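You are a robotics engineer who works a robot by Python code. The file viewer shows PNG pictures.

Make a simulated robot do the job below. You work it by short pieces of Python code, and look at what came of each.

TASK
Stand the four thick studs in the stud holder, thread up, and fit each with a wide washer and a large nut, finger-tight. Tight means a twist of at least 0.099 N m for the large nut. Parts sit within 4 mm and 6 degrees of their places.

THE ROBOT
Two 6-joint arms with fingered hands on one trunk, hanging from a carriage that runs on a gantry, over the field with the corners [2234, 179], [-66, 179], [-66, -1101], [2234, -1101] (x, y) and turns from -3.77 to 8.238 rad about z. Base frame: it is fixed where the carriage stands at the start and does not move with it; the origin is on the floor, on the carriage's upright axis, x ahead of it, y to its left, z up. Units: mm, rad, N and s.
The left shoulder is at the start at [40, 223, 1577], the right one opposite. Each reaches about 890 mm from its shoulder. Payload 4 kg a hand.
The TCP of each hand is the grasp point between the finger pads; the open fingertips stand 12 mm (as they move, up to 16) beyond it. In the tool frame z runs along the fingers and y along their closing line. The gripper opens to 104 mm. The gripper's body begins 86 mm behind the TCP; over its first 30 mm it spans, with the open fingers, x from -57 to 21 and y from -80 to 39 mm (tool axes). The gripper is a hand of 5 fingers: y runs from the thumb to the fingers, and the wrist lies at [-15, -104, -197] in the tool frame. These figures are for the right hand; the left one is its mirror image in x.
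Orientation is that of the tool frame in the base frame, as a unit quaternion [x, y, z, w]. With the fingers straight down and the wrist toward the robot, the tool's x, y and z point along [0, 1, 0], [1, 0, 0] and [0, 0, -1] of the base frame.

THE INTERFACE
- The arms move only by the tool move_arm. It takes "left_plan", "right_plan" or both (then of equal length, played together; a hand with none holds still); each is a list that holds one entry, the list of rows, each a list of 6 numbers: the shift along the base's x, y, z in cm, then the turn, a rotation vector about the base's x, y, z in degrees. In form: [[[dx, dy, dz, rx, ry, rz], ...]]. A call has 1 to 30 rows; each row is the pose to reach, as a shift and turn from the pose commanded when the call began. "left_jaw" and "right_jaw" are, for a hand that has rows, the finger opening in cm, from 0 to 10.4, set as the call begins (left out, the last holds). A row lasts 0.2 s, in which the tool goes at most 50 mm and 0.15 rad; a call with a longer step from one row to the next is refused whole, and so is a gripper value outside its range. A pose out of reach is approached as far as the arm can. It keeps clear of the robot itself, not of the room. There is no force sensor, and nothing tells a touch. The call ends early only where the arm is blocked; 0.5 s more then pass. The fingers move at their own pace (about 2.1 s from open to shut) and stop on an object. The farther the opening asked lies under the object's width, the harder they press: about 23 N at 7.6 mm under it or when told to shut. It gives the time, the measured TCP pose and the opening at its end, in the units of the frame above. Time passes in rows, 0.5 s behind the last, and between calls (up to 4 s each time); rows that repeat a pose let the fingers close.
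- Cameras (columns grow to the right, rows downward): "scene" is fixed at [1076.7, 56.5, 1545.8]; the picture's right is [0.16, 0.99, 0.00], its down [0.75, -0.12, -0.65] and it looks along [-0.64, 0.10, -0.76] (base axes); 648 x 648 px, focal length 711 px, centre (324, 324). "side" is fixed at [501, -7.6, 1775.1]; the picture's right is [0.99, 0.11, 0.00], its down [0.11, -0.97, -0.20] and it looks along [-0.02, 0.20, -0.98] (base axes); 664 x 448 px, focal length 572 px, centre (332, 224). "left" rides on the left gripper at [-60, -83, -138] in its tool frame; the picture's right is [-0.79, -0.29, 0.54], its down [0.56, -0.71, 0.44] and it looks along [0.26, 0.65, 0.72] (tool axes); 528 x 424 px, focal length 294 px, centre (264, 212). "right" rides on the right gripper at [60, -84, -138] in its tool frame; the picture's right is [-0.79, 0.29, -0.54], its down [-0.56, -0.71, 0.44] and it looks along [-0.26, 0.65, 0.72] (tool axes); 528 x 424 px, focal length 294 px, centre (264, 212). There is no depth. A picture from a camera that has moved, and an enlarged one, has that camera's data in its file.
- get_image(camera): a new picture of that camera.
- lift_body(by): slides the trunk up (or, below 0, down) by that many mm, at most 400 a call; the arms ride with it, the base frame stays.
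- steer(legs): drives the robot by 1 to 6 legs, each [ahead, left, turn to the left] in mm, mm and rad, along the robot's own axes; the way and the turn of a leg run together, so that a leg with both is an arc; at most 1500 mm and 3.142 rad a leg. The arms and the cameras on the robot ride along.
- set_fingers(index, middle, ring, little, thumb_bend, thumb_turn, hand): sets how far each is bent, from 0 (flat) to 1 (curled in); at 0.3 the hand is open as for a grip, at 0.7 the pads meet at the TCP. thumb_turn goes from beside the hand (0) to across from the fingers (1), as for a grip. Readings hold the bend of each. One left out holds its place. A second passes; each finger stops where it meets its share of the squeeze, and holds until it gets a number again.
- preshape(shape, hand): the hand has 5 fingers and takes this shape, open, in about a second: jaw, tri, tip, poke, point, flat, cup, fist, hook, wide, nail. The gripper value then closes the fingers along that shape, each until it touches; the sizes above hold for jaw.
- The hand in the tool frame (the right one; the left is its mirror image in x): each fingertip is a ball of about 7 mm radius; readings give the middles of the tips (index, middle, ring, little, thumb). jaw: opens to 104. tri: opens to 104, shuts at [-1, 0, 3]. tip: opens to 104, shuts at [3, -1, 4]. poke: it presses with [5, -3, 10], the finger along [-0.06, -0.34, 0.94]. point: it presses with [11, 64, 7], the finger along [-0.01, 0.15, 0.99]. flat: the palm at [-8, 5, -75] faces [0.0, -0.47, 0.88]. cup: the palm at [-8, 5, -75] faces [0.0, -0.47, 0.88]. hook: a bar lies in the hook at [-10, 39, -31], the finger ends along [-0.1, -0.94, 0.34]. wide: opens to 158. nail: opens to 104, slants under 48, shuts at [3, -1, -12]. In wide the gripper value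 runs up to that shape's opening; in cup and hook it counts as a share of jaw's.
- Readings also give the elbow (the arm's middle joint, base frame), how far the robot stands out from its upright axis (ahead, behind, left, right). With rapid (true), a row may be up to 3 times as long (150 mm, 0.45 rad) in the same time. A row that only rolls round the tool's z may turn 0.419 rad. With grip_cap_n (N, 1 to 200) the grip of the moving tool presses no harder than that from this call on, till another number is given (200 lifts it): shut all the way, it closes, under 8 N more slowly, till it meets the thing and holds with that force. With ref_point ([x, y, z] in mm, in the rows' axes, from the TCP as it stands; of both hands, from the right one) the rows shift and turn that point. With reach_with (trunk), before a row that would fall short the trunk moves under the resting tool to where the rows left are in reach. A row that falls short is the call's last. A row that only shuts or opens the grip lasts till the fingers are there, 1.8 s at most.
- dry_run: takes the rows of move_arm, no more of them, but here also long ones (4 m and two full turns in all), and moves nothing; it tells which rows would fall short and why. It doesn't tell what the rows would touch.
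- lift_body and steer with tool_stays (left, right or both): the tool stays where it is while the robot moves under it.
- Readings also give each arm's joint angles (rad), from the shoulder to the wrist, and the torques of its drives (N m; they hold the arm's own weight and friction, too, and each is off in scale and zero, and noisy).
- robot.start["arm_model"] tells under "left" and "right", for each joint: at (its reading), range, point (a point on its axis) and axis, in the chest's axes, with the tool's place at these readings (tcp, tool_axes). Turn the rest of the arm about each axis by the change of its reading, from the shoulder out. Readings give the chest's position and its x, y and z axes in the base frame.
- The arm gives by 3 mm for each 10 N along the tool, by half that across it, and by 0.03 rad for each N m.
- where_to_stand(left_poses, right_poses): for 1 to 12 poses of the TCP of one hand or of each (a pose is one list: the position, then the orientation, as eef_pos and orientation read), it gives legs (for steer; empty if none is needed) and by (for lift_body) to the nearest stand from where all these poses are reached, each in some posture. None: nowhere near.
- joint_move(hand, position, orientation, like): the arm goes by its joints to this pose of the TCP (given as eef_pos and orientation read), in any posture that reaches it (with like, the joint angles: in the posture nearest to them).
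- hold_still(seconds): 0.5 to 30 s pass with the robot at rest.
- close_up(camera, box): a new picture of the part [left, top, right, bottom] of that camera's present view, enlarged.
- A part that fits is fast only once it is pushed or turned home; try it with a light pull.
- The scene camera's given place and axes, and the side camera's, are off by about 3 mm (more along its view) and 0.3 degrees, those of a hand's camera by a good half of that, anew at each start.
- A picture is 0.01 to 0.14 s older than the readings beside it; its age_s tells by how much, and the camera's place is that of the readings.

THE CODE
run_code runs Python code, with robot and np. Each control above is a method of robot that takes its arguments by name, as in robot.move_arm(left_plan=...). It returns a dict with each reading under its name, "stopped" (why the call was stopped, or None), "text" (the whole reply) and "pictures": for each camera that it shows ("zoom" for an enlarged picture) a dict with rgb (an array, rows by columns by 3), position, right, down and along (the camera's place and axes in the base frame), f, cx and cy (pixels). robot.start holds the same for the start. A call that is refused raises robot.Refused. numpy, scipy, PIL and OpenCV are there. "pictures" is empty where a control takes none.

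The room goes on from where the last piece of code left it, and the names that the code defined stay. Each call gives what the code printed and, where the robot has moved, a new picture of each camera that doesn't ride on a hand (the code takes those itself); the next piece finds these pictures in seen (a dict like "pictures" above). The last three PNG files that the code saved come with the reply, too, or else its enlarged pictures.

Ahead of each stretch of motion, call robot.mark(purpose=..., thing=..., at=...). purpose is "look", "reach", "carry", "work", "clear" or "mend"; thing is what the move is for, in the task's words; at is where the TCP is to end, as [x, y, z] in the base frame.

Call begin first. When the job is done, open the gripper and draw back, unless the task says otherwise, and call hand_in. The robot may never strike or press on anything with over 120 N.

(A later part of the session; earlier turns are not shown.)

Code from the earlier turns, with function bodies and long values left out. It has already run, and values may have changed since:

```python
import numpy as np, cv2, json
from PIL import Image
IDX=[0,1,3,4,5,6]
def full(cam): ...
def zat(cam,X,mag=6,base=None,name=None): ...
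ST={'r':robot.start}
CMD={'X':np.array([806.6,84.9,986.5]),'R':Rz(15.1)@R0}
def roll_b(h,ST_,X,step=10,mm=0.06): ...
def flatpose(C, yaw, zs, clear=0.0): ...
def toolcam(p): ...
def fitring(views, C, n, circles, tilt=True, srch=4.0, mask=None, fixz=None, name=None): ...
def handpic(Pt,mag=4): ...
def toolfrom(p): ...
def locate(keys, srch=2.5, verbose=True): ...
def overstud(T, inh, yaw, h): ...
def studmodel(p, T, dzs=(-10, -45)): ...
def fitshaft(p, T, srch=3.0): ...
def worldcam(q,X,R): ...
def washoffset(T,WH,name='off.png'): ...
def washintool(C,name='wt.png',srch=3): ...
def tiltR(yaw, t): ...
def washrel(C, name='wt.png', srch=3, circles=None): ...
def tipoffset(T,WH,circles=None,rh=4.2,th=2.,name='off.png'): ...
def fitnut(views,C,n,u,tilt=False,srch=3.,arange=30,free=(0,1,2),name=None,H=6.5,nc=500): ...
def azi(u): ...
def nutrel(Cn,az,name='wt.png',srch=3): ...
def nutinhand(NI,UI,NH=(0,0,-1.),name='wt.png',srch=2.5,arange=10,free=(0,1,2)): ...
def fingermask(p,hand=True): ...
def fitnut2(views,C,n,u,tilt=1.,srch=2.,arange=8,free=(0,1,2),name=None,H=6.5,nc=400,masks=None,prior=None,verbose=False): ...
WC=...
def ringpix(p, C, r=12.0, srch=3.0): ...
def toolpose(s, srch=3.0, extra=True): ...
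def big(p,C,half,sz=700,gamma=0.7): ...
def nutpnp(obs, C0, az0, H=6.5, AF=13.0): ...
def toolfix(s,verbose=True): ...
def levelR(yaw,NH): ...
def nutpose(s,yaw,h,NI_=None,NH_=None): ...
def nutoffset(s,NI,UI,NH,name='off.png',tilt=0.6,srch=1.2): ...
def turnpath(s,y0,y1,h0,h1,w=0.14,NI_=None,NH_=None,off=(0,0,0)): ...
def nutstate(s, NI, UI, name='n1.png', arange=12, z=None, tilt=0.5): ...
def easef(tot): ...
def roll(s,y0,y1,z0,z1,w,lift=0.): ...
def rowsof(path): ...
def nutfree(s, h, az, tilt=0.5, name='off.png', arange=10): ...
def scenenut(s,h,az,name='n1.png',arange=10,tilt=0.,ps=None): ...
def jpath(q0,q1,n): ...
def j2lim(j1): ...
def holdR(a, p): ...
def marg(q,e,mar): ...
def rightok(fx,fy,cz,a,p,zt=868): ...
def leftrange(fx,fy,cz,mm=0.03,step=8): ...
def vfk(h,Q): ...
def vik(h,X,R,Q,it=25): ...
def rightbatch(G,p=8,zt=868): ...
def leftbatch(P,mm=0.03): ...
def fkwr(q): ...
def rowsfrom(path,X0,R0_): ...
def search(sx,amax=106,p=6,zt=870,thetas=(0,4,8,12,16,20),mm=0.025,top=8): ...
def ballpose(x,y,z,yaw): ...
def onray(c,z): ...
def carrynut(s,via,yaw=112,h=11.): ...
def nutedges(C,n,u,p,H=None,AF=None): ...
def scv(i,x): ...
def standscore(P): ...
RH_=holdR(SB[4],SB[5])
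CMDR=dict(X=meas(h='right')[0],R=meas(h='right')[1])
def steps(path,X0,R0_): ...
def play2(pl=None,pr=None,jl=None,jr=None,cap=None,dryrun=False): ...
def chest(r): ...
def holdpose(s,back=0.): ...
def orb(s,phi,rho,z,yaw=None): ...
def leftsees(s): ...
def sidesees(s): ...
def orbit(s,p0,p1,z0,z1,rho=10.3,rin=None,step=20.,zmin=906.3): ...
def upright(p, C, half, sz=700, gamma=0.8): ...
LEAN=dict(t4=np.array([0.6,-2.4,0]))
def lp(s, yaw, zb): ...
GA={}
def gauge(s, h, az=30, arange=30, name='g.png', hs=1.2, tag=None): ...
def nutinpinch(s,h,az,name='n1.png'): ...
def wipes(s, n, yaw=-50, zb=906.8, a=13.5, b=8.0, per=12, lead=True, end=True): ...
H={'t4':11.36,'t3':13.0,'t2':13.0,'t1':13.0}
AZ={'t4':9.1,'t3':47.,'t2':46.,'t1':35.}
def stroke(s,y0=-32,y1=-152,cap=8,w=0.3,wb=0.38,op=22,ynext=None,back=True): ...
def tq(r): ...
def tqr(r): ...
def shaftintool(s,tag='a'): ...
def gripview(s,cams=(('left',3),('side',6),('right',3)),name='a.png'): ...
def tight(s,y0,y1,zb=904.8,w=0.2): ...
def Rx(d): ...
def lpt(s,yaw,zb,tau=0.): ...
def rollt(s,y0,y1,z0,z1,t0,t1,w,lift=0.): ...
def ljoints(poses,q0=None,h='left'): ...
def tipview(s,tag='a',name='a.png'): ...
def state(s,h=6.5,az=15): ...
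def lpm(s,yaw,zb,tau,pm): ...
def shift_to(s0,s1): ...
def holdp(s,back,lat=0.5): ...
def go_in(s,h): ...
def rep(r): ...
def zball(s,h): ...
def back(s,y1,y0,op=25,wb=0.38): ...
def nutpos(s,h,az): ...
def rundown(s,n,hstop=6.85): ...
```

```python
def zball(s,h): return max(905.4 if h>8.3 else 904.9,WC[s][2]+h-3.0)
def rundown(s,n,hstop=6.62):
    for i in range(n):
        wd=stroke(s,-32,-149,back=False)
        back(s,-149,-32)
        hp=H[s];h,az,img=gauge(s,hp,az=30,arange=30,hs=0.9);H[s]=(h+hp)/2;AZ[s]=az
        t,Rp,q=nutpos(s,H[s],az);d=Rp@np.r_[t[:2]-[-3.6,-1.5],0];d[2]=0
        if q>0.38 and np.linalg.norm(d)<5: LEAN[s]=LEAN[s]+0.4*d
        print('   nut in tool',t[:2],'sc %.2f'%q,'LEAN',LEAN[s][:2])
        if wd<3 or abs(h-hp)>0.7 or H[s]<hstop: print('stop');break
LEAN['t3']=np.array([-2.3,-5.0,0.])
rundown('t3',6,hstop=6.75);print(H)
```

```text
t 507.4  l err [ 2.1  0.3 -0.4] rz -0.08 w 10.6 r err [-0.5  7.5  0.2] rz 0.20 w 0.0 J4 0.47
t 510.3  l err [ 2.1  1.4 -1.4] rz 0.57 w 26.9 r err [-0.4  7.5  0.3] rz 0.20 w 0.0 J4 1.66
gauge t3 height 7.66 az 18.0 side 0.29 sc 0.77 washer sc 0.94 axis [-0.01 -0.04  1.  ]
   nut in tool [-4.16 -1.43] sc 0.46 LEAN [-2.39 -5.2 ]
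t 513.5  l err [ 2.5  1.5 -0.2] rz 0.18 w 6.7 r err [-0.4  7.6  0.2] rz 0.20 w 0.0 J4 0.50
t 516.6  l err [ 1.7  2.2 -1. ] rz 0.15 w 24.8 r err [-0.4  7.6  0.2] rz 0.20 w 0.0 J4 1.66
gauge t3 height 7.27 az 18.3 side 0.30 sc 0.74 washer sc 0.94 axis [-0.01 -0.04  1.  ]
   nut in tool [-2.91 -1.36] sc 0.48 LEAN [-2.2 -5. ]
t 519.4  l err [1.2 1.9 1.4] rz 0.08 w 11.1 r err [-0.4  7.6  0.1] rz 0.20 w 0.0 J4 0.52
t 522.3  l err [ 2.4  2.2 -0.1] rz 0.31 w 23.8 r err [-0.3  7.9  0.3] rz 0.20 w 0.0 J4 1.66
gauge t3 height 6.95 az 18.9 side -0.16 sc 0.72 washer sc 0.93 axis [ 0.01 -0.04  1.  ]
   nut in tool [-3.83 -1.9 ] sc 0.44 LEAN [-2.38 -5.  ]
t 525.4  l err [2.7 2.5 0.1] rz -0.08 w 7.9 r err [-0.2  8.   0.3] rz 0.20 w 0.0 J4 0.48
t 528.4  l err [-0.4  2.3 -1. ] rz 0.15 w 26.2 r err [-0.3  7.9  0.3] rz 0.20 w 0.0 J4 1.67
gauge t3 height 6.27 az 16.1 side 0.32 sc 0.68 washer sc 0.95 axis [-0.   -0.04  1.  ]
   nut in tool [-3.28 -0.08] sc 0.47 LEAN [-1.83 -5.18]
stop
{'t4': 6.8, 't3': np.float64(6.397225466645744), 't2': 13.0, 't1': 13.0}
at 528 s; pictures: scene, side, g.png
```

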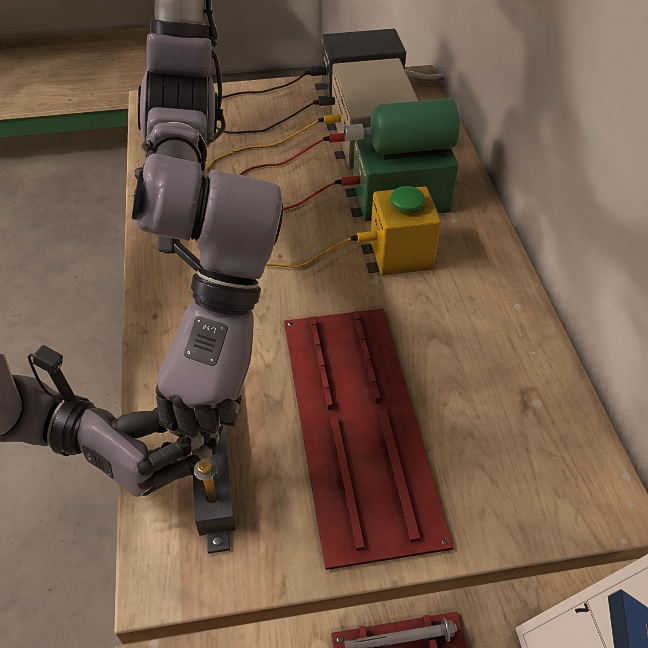

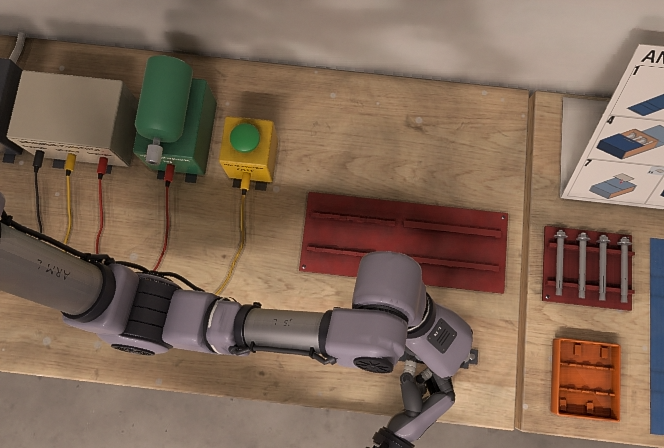

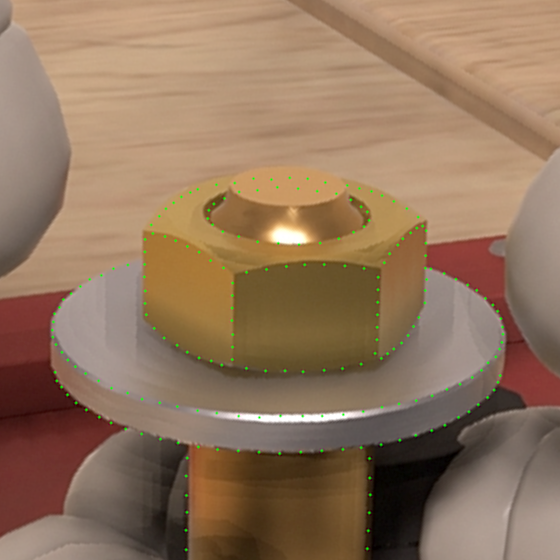

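```python
def seat_pinch(s,yaw=-32,tau=-2.5):
    r=play2(pl=[lpt(s,yaw,905.2,tau)])
    LEAN[s]=LEAN[s]+[-1.0,0,0]
    r=play2(pl=[(CMD['X'].copy(),CMD['R'].copy()),lpt(s,yaw,902,tau),lpt(s,yaw,899.8,tau)],jl=0,cap=5)
    print('torques',tq(r));return nutinpinch(s,6.4,AZ[s],name='n0.png')
LEAN['t3']=np.array([-1.7,-6.4,0.])
t=seat_pinch('t3');state('t3')
```

```text
t 529.1  l err [-0.3  2.7 -0.7] rz 0.32 w 26.2 r err [-0.3  7.9  0.3] rz 0.20 w 0.0 J4 1.69
t 530.9  l err [2.4 1.8 4.4] rz 0.32 w 7.1 r err [-0.1  7.9  0.3] rz 0.20 w 0.0 J4 1.69
torques [ 9.39 -0.49  0.69  4.18 -0.56  0.48 -0.1 ]
nut top in tool [-1.76 -2.37  3.76] az 17.0 sc 0.29 tips [[-5.1, 9.3, 4.6], [-0.4, -13.9, 3.2]]
torques [ 9.39 -0.49  0.69  4.18 -0.56  0.48 -0.1 ] [18.45  3.    0.49  7.34  0.56  0.   -0.02] tips [[-5.1, 9.3, 4.6], [-0.4, -13.9, 3.2]] [[4.9, 0.2, 2.5], [-9.7, -1.8, 1.8], [-0.1, -7.6, 2.6]]
at 531 s; pictures: scene, side, n0.png, a.png
```

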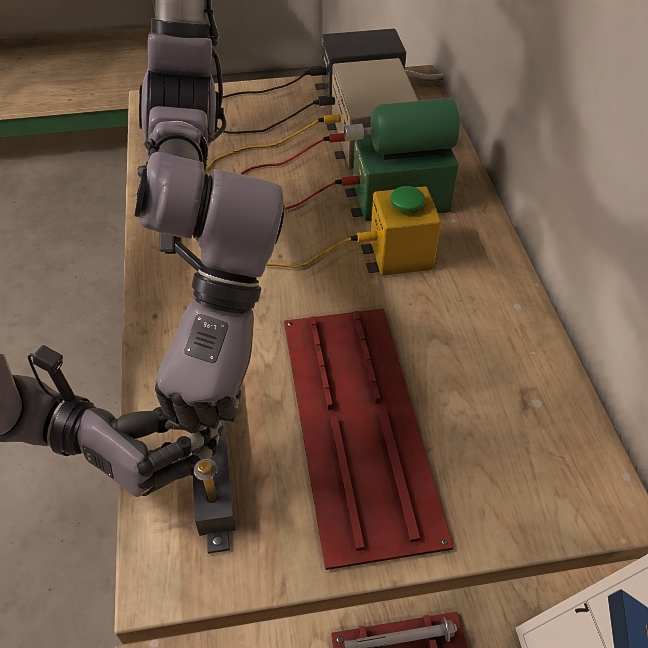

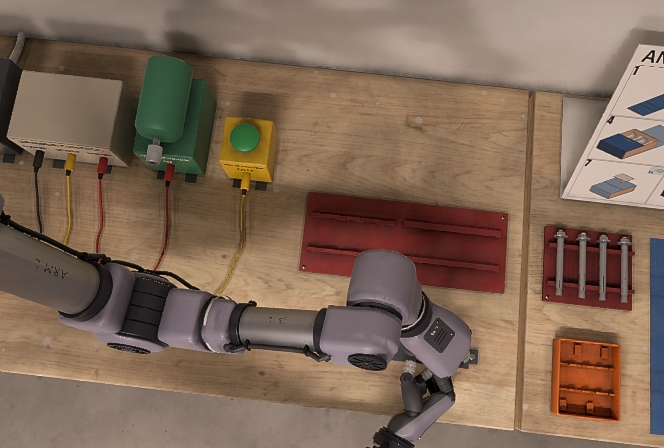

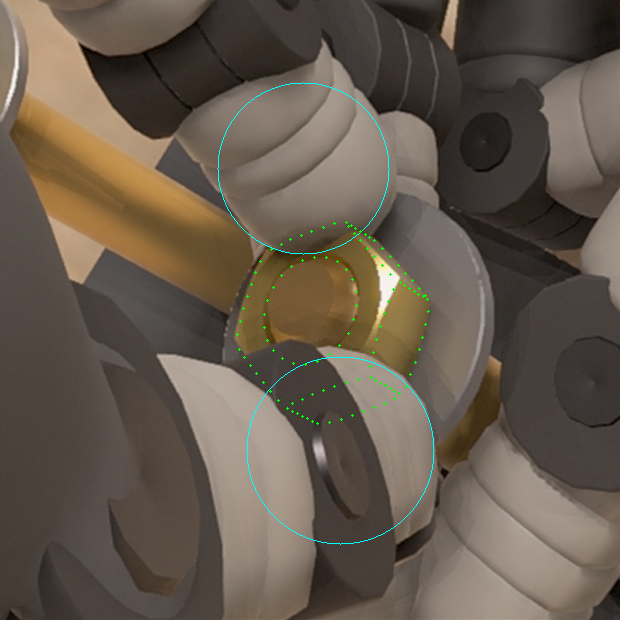

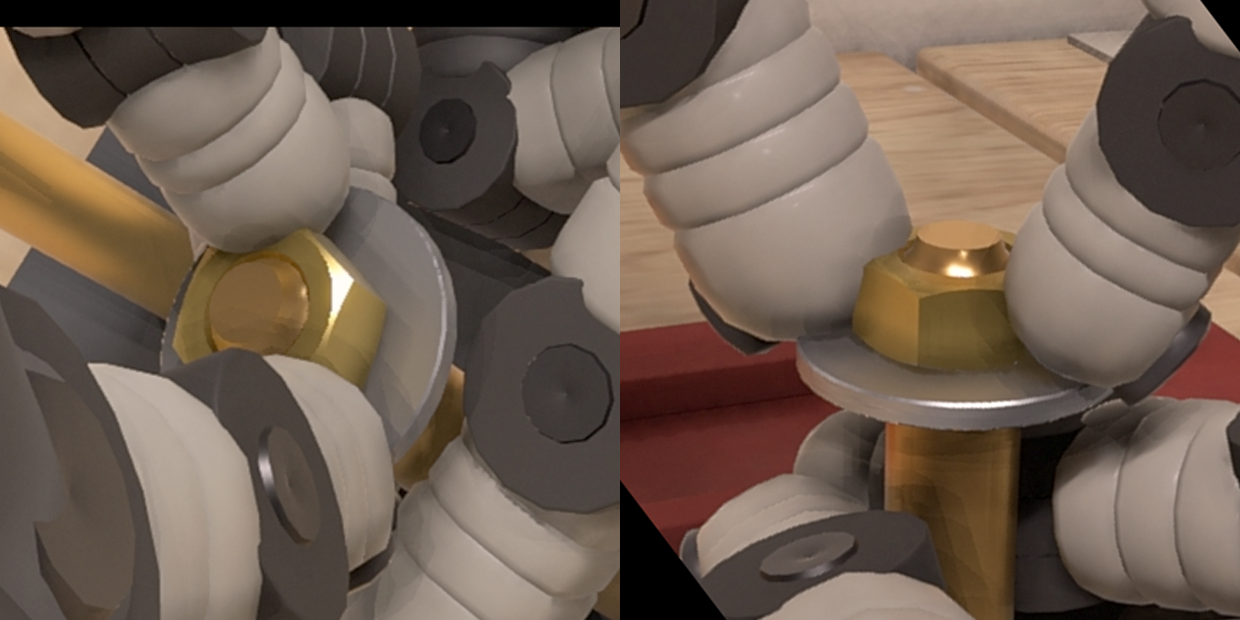

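```python
def twist(s,y0,y1,cap=None,tau=-2.5,zb=899.8,azg=0):
    pl=rollt(s,y0,y1,zb,zb,tau,tau,0.12)
    if cap: r=play2(pl=pl,jl=0,cap=cap)
    else: r=play2(pl=pl)
    state(s);return nutinpinch(s,6.4,azg)
t=twist('t3',-32,-68,cap=18,azg=0)
```

```text
t 532.6  l err [2.3 3.2 4.9] rz 0.38 w 6.2 r err [-0.8  9.   1.1] rz 0.07 w 0.0 J4 1.51
torques [12.32  0.53  0.67  3.69 -0.32  0.64 -0.25] [18.37  2.57  0.58  6.81  0.58 -0.12  0.05] tips [[-5.8, 8.5, 3.9], [0.6, -12.0, 2.0]] [[4.9, 0.2, 2.5], [-9.7, -1.8, 1.8], [-0.1, -7.6, 2.6]]
nut top in tool [-2.57  0.69  5.03] az 19.0 sc 0.16 tips [[-5.8, 8.5, 3.9], [0.6, -12.0, 2.0]]
at 533 s; pictures: scene, side, a.png, n1.png
```

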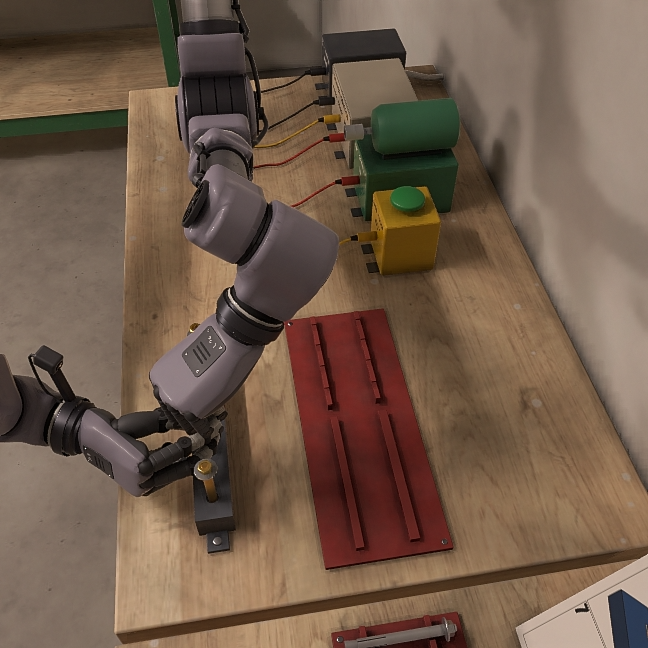

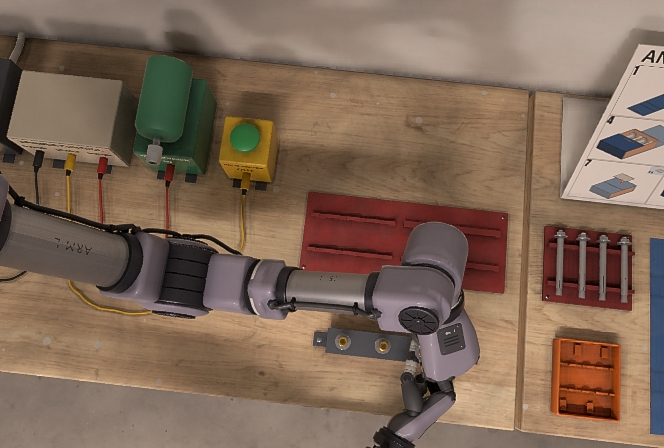

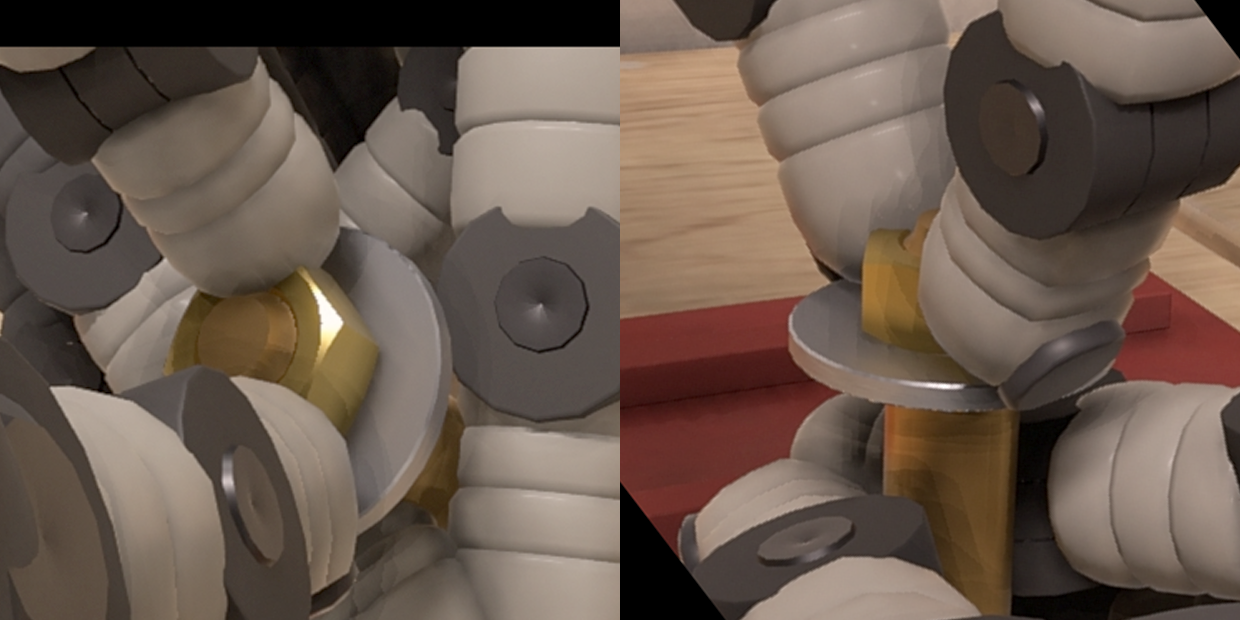

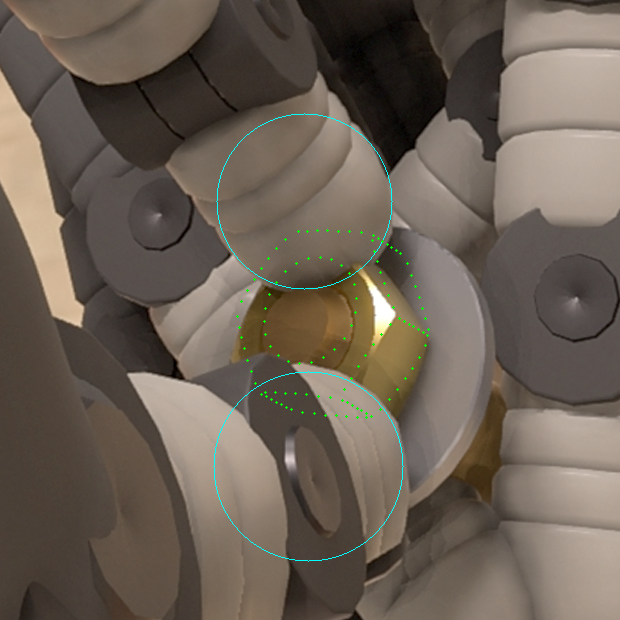

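```python
t=twist('t3',-68,-104,azg=15)
```

```text
t 534.4  l err [2.7 3.9 4.4] rz 0.57 w 6.2 r err [-0.9  9.1  1.1] rz 0.20 w 0.0 J4 1.14
torques [14.3  -0.18  0.88  3.73 -0.13  0.41 -0.18] [19.28  2.7   0.83  7.12  0.59  0.02  0.06] tips [[-5.8, 8.5, 3.9], [0.4, -11.5, 3.0]] [[4.9, 0.2, 2.5], [-10.7, -3.4, 2.2], [-0.1, -7.6, 2.6]]
nut top in tool [-1.77 -2.05  4.19] az 4.5 sc 0.35 tips [[-5.8, 8.5, 3.9], [0.4, -11.5, 3.0]]
at 534 s; pictures: scene, side, a.png, n1.png
```

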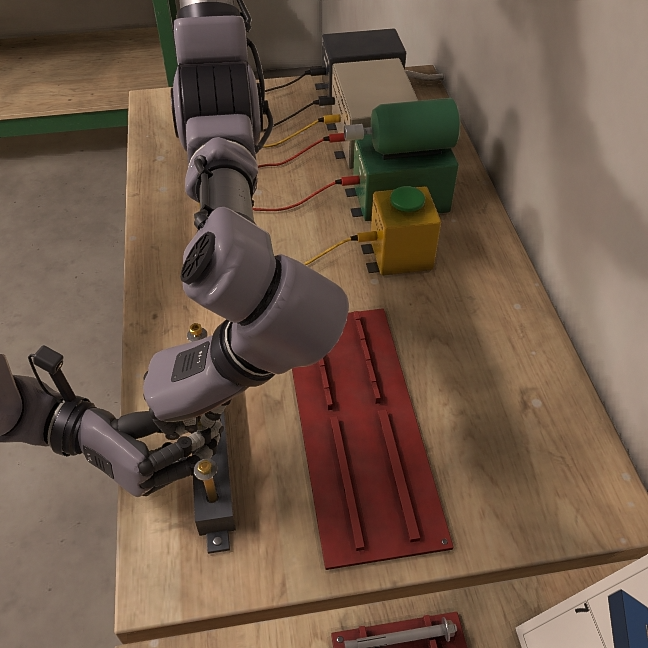

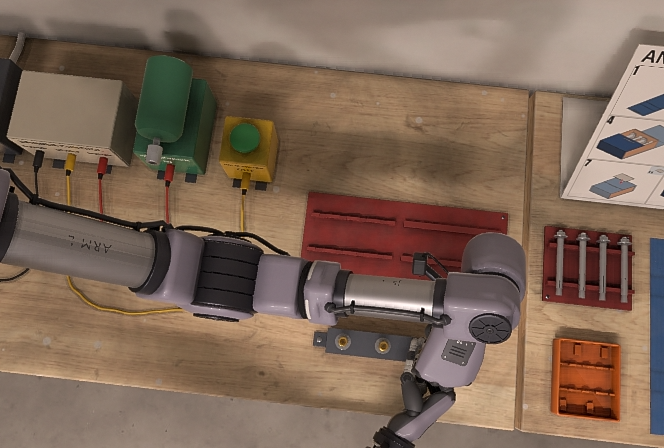

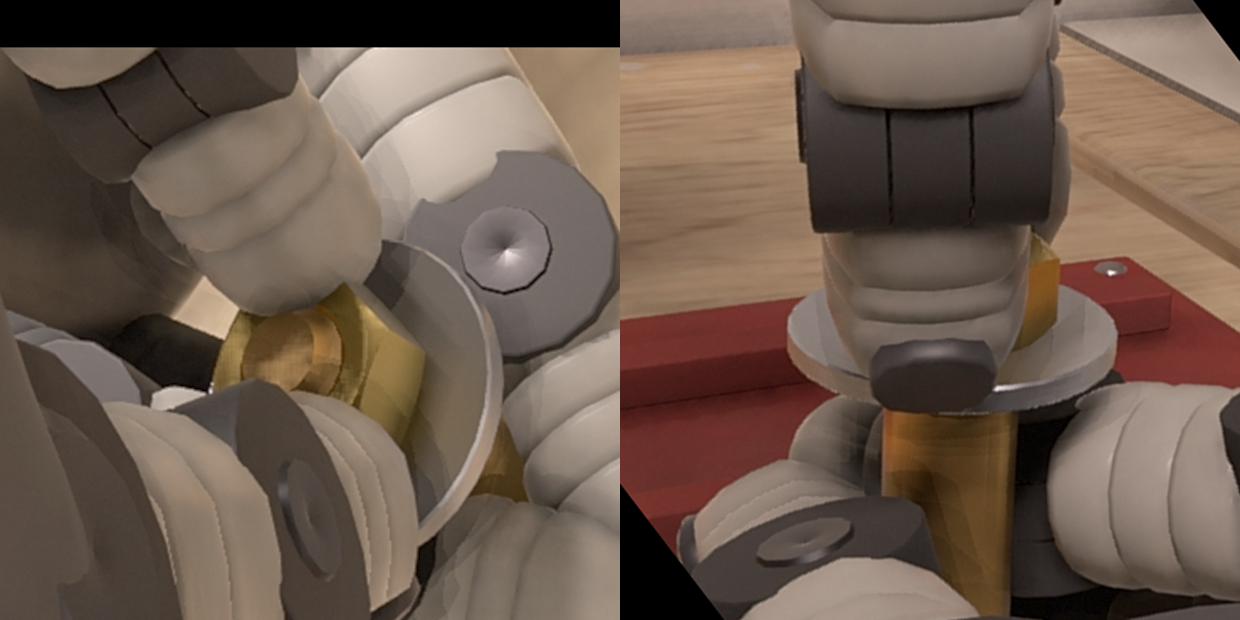

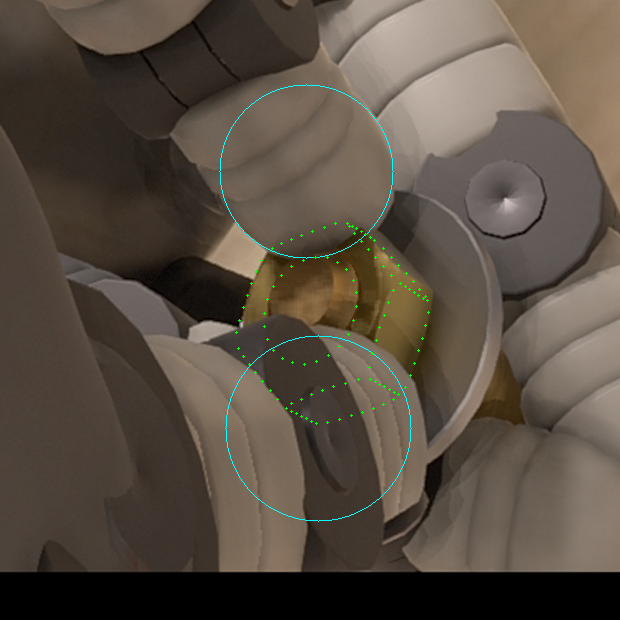

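```python
prev=np.array(Image.open('g.png'))
LEAN['t3']=LEAN['t3']+[1.0,0,0]
pl=[lpt('t3',-104,905.0,-2.5)]+rollt('t3',-104,-42,905.6,905.2,-2.5,-2.5,0.3)
r=play2(pl=pl,jl=25)
h,az,img=gauge('t3',6.3,az=30,arange=30,hs=0.5,tag='b');AZ['t3']=az
p,W,n,x=GA['b'];raw=upright(p,W+[0,0,2.5],15,560)
Image.fromarray(np.hstack([prev,img])).resize((1680,840),Image.BICUBIC).save('a.png')
t,Rp,q=nutpos('t3',6.3,az);print(t,q)
```

```text
t 535.9  l err [ 2.   2.6 -0.7] rz 0.16 w 26.8 r err [0.5 9.5 1. ] rz 0.20 w 0.0 J4 1.66
gauge t3 height 6.36 az 9.0 side 0.07 sc 0.66 washer sc 0.94 axis [-0.01 -0.06  1.  ]
[-2.22 -1.39  5.11] 0.46183028752600785
at 536 s; pictures: scene, side, g.png, a.png
```

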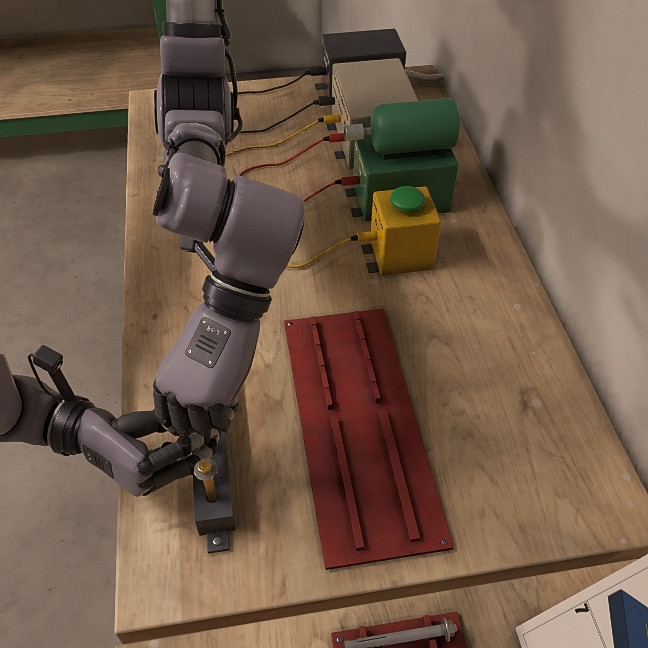

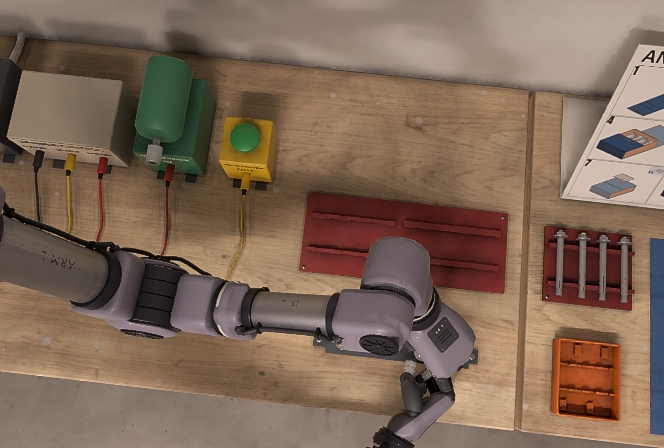

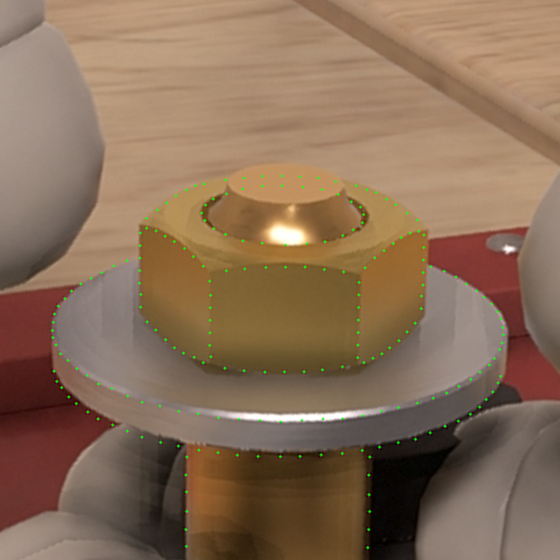

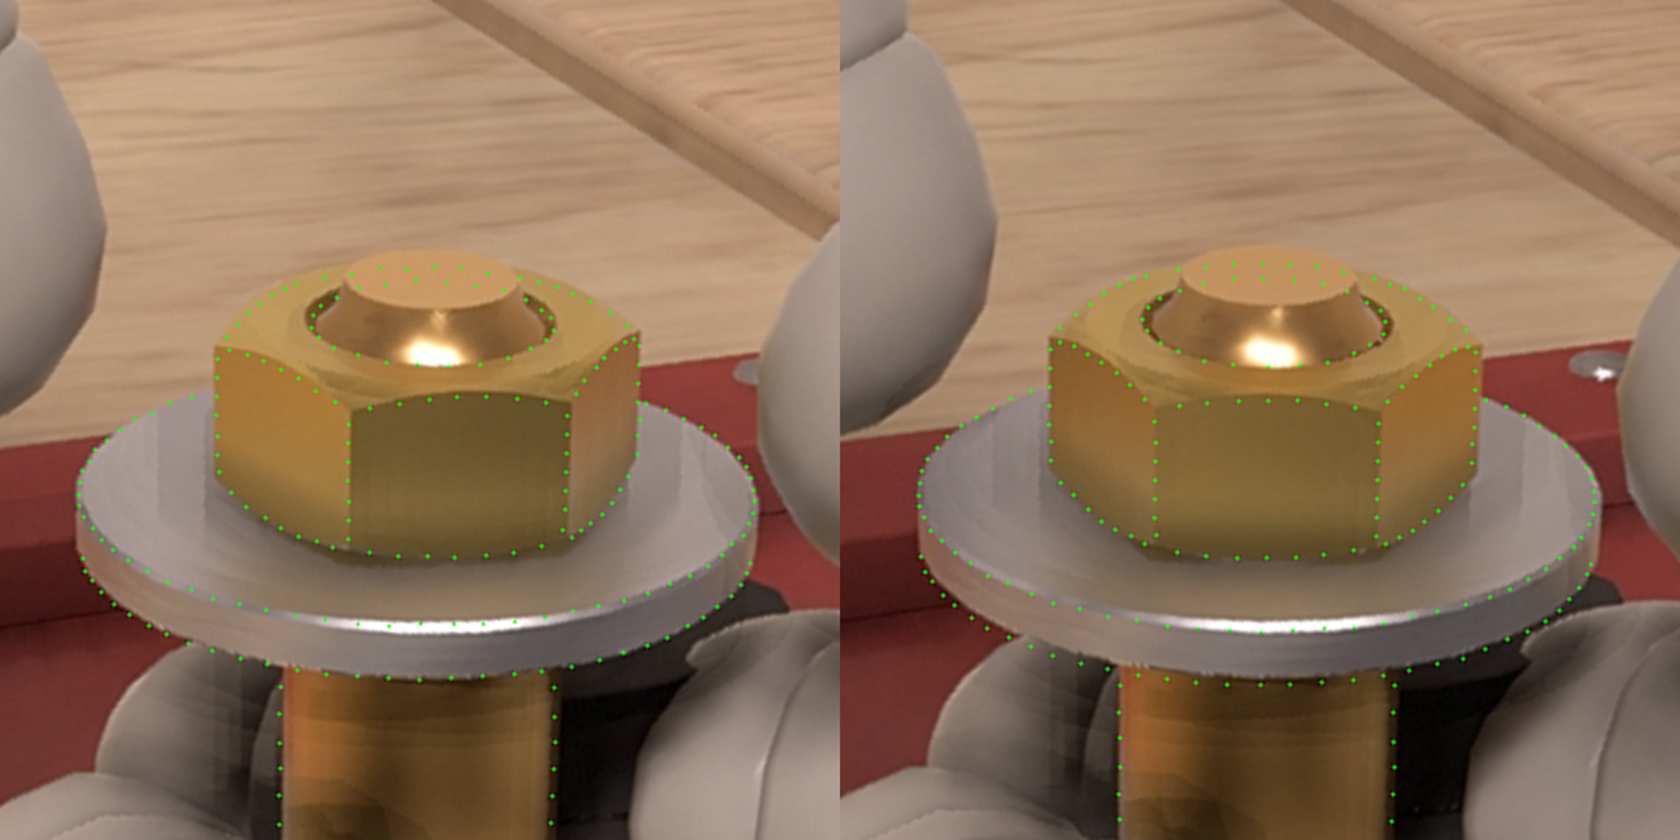

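```python
def seat_pinch(s,yaw,tau=-2.5):
    LEAN[s]=LEAN[s]+[-1.0,0,0]
    r=play2(pl=[(CMD['X'].copy(),CMD['R'].copy()),lpt(s,yaw,902,tau),lpt(s,yaw,899.8,tau)],jl=0,cap=5)
    print('torques',tq(r));return nutinpinch(s,6.4,AZ[s],name='n0.png')
LEAN['t3']=LEAN['t3']+[0.2,0.3,0]
t=seat_pinch('t3',-42)
if abs(t[0]+2.4)<1.8: t=twist('t3',-42,-82,cap=18,azg=AZ['t3']-15)
```

```text
t 537.8  l err [2.7 1.1 4.1] rz 0.31 w 11.1 r err [0.7 9.6 0.9] rz 0.20 w 0.0 J4 1.66
torques [ 9.31 -0.14  0.78  3.03 -0.83  0.09 -0.17]
nut top in tool [-3.09 -3.4   2.9 ] az 9.6 sc 0.29 tips [[-6.7, 7.9, 3.9], [-0.4, -15.0, 1.7]]
t 539.7  l err [3.3 1.9 4.3] rz 0.50 w 8.4 r err [0.2 9.6 1.3] rz -0.16 w 0.0 J4 1.39
torques [12.08  1.96  0.72  3.64 -0.9  -0.15 -0.25] [18.3   3.71  0.69  6.54  0.53  0.2  -0.09] tips [[-6.3, 7.2, 3.8], [-0.2, -12.1, 2.8]] [[4.9, 0.2, 2.5], [-10.8, -3.3, 2.8], [-0.7, -8.8, 3.3]]
nut top in tool [-1.26 -3.11  4.25] az 6.9 sc 0.23 tips [[-6.3, 7.2, 3.8], [-0.2, -12.1, 2.8]]
at 540 s; pictures: scene, side, n0.png, a.png, n1.png
```

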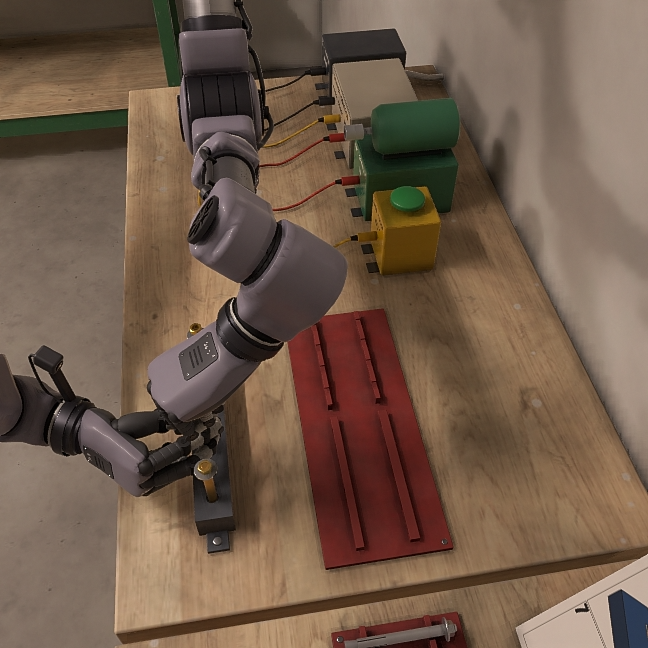

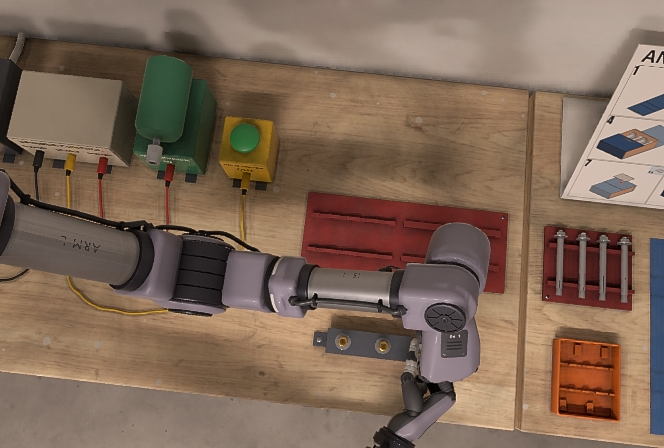

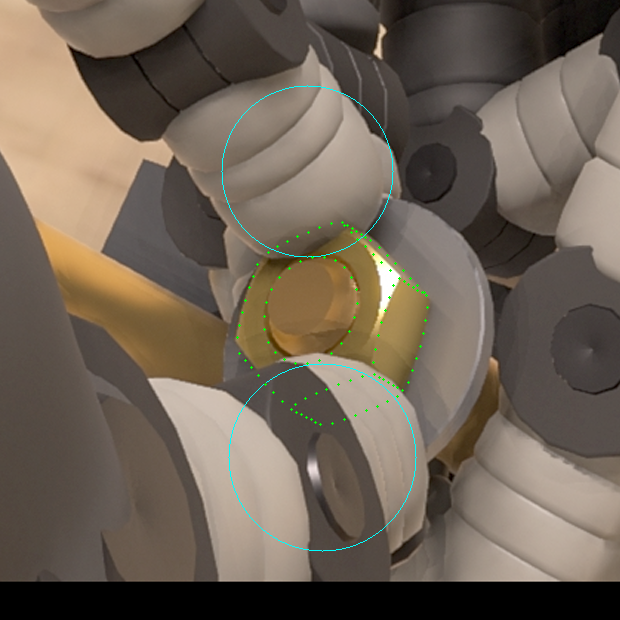

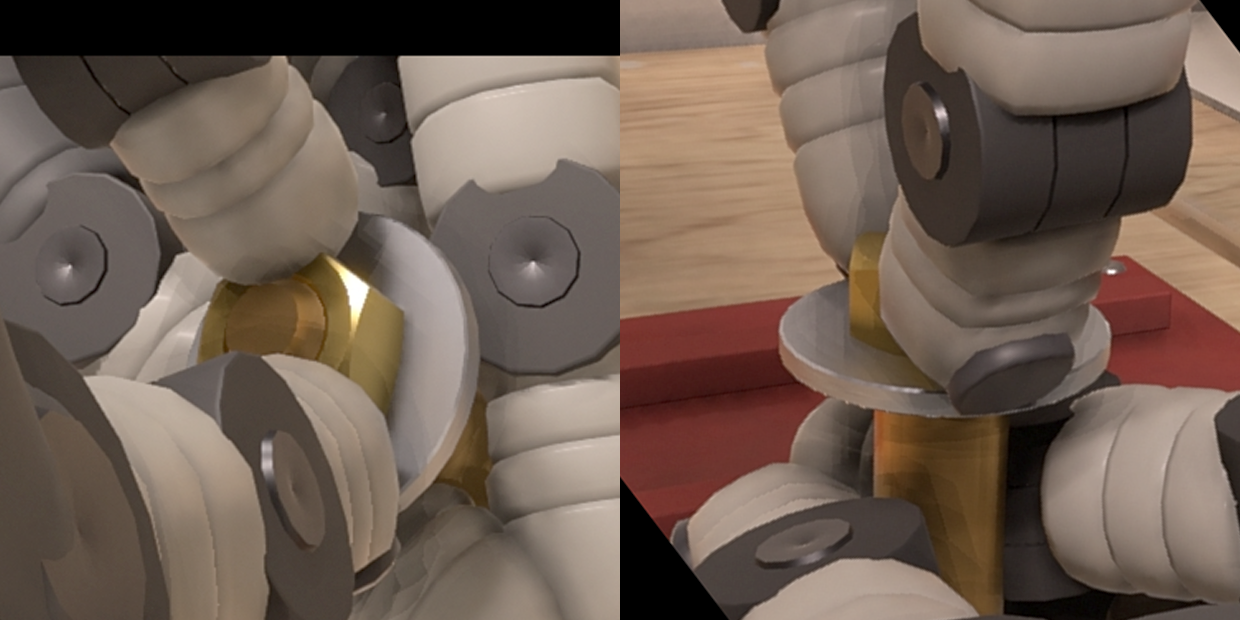

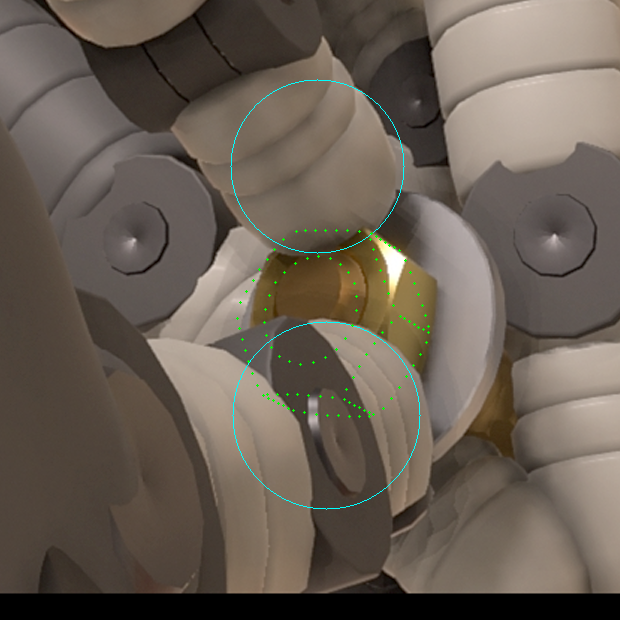

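```python
def rforce(r,base=None):
    # joint torques per newton of pull along the right tool's -z, by the arm model
    c=np.array(r['chest position']);A=np.array(r['chest axes']).T;x,R_,P,Ax=vfk('right',np.array([r['right_joint angles']]));d=A.T@(-RH_[:,2]*[1,1,0]);return np.cross(Ax[0],x[0]-P[0])@d/1000
r0=ST['r'];print('Nm per N',rforce(r0),IDX,'torques',tqr(r0),tq(r0),r0['chest position'],r0['chest axes'])
XR0=CMDR['X'].copy();dirb=-RH_[:,2]*[1,1,0];dirb/=np.linalg.norm(dirb);XL0=CMD['X'].copy();dl=np.array([0,-2.0,0])
fr=[0.2,0.5,0.8,1.0]
r=play2(pl=[(XL0+dl*a,CMD['R'].copy()) for a in fr],pr=[(XR0+dirb*11*a,RH_) for a in fr]);LEAN['t3']=LEAN['t3']+dl
print('torques',tqr(r),tq(r),r['chest position'],r['chest axes'],r['right_joint angles']);state('t3')
```

```text
Nm per N [ 0.1   0.72  0.07 -0.02  0.09  0.  ] [0, 1, 3, 4, 5, 6] torques [18.3   3.71  0.69  6.54  0.53  0.2  -0.09] [12.08  1.96  0.72  3.64 -0.9  -0.15 -0.25] [87.4, -160.6, 1343.5] [[1.0, 0.0049, 0.0003], [-0.0049, 1.0, 0.0017], [-0.0003, -0.0017, 1.0]]
t 540.9  l err [3.7 4.3 4.1] rz 0.38 w 8.4 r err [-4.2 18.3  1.6] rz 0.13 w 0.0 J4 1.38
torques [20.07 10.57  0.36  8.16  0.76 -0.92  0.33] [13.61  1.83  0.68  4.1  -1.06  0.74 -0.44] [87.9, -158.2, 1344.4] [[1.0, 0.0053, 0.0001], [-0.0053, 1.0, 0.0037], [-0.0001, -0.0037, 1.0]] [0.77, -0.239, 0.0, 0.215, 1.702, -0.925, -0.716]
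torques [13.61  1.83  0.68  4.1  -1.06  0.74 -0.44] [20.07 10.57  0.36  8.16  0.76 -0.92  0.33] tips [[-6.5, 8.4, 3.6], [-1.0, -13.2, 2.3]] [[6.4, 2.0, 4.2], [-9.3, -0.9, 2.8], [0.0, -8.0, 3.3]]
at 541 s; pictures: scene, side, a.png
```

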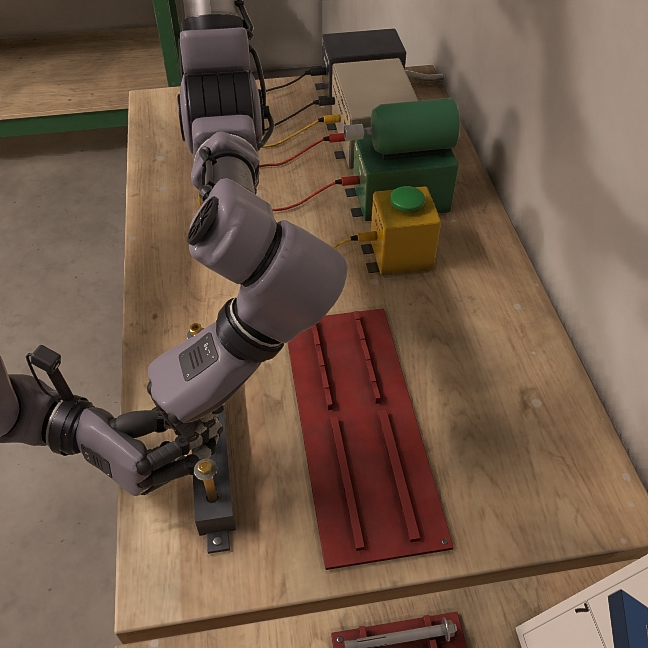

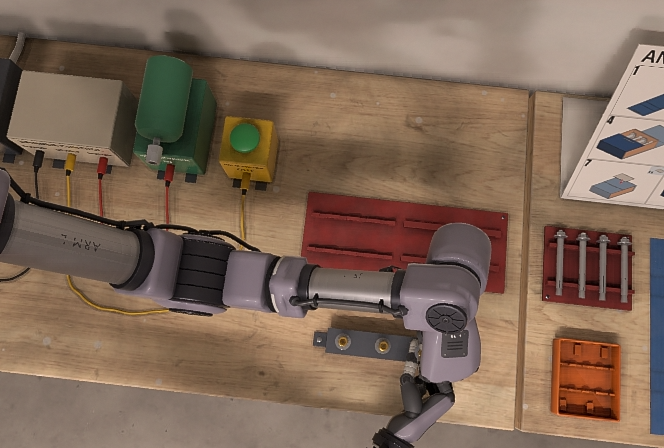

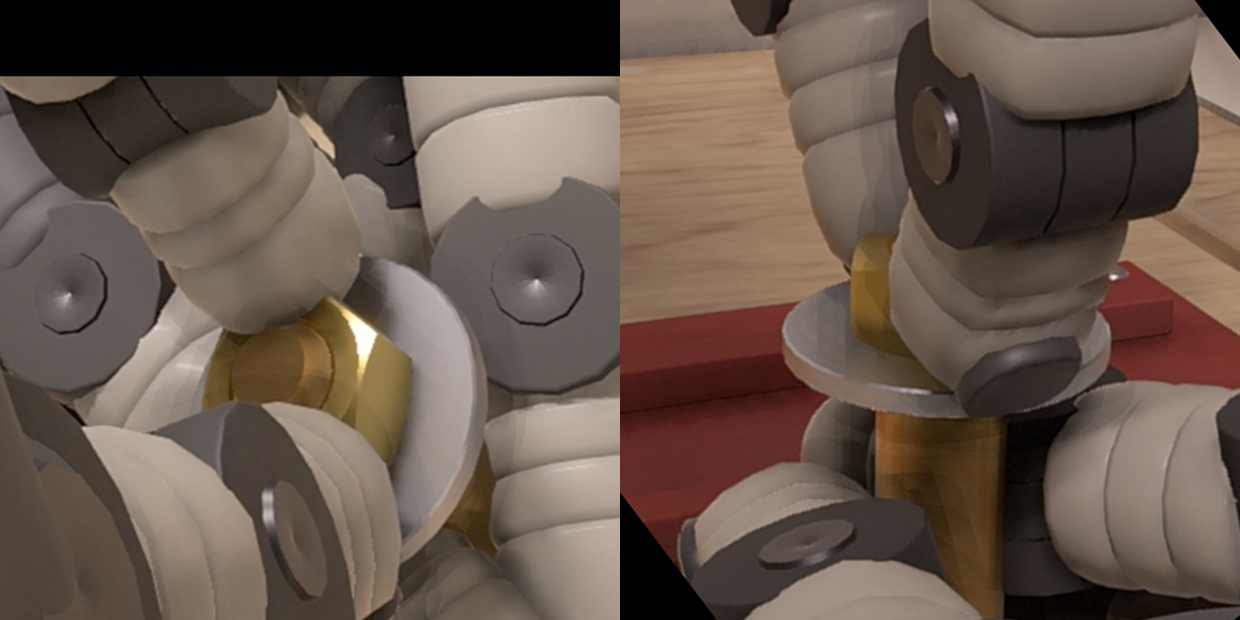

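```python
XR0=CMDR['X'].copy();XL0=CMD['X'].copy();dl=np.array([0,-1.2,0]);LEAN['t3']=LEAN['t3']+dl
pl=[(XL0+dl*0.5,CMD['R'].copy()),(XL0+dl,CMD['R'].copy())]+rollt('t3',-82,-122,899.8,899.8,-2.5,-2.5,0.12)
pr=[(XR0+dirb*5*min(1,(i+1)/2),RH_) for i in range(len(pl))]
print(ljoints(pl[-1:]))
r=play2(pl=pl,pr=pr);state('t3');t=nutinpinch('t3',6.4,10)
```

```text
[[ 0.8  -0.08  0.    0.88  0.6  -1.98 -1.91  0.28  0.03]]
t 543.2  l err [3.1 3.2 4.8] rz 0.21 w 9.1 r err [-5.6 21.6  1.9] rz 0.31 w 0.0 J4 0.87
torques [15.67  4.11  0.68  3.92 -1.38 -0.14 -0.16] [20.41 14.71  0.54  7.8   0.54  0.27  0.19] tips [[-6.5, 8.4, 3.6], [1.9, -11.2, 1.5]] [[6.5, 1.8, 4.4], [-10.3, 0.1, 3.3], [0.0, -8.0, 3.3]]
nut top in tool [-5.27 -3.32  2.5 ] az 17.5 sc 0.41 tips [[-6.5, 8.4, 3.6], [1.9, -11.2, 1.5]]
at 543 s; pictures: scene, side, a.png, n1.png
```

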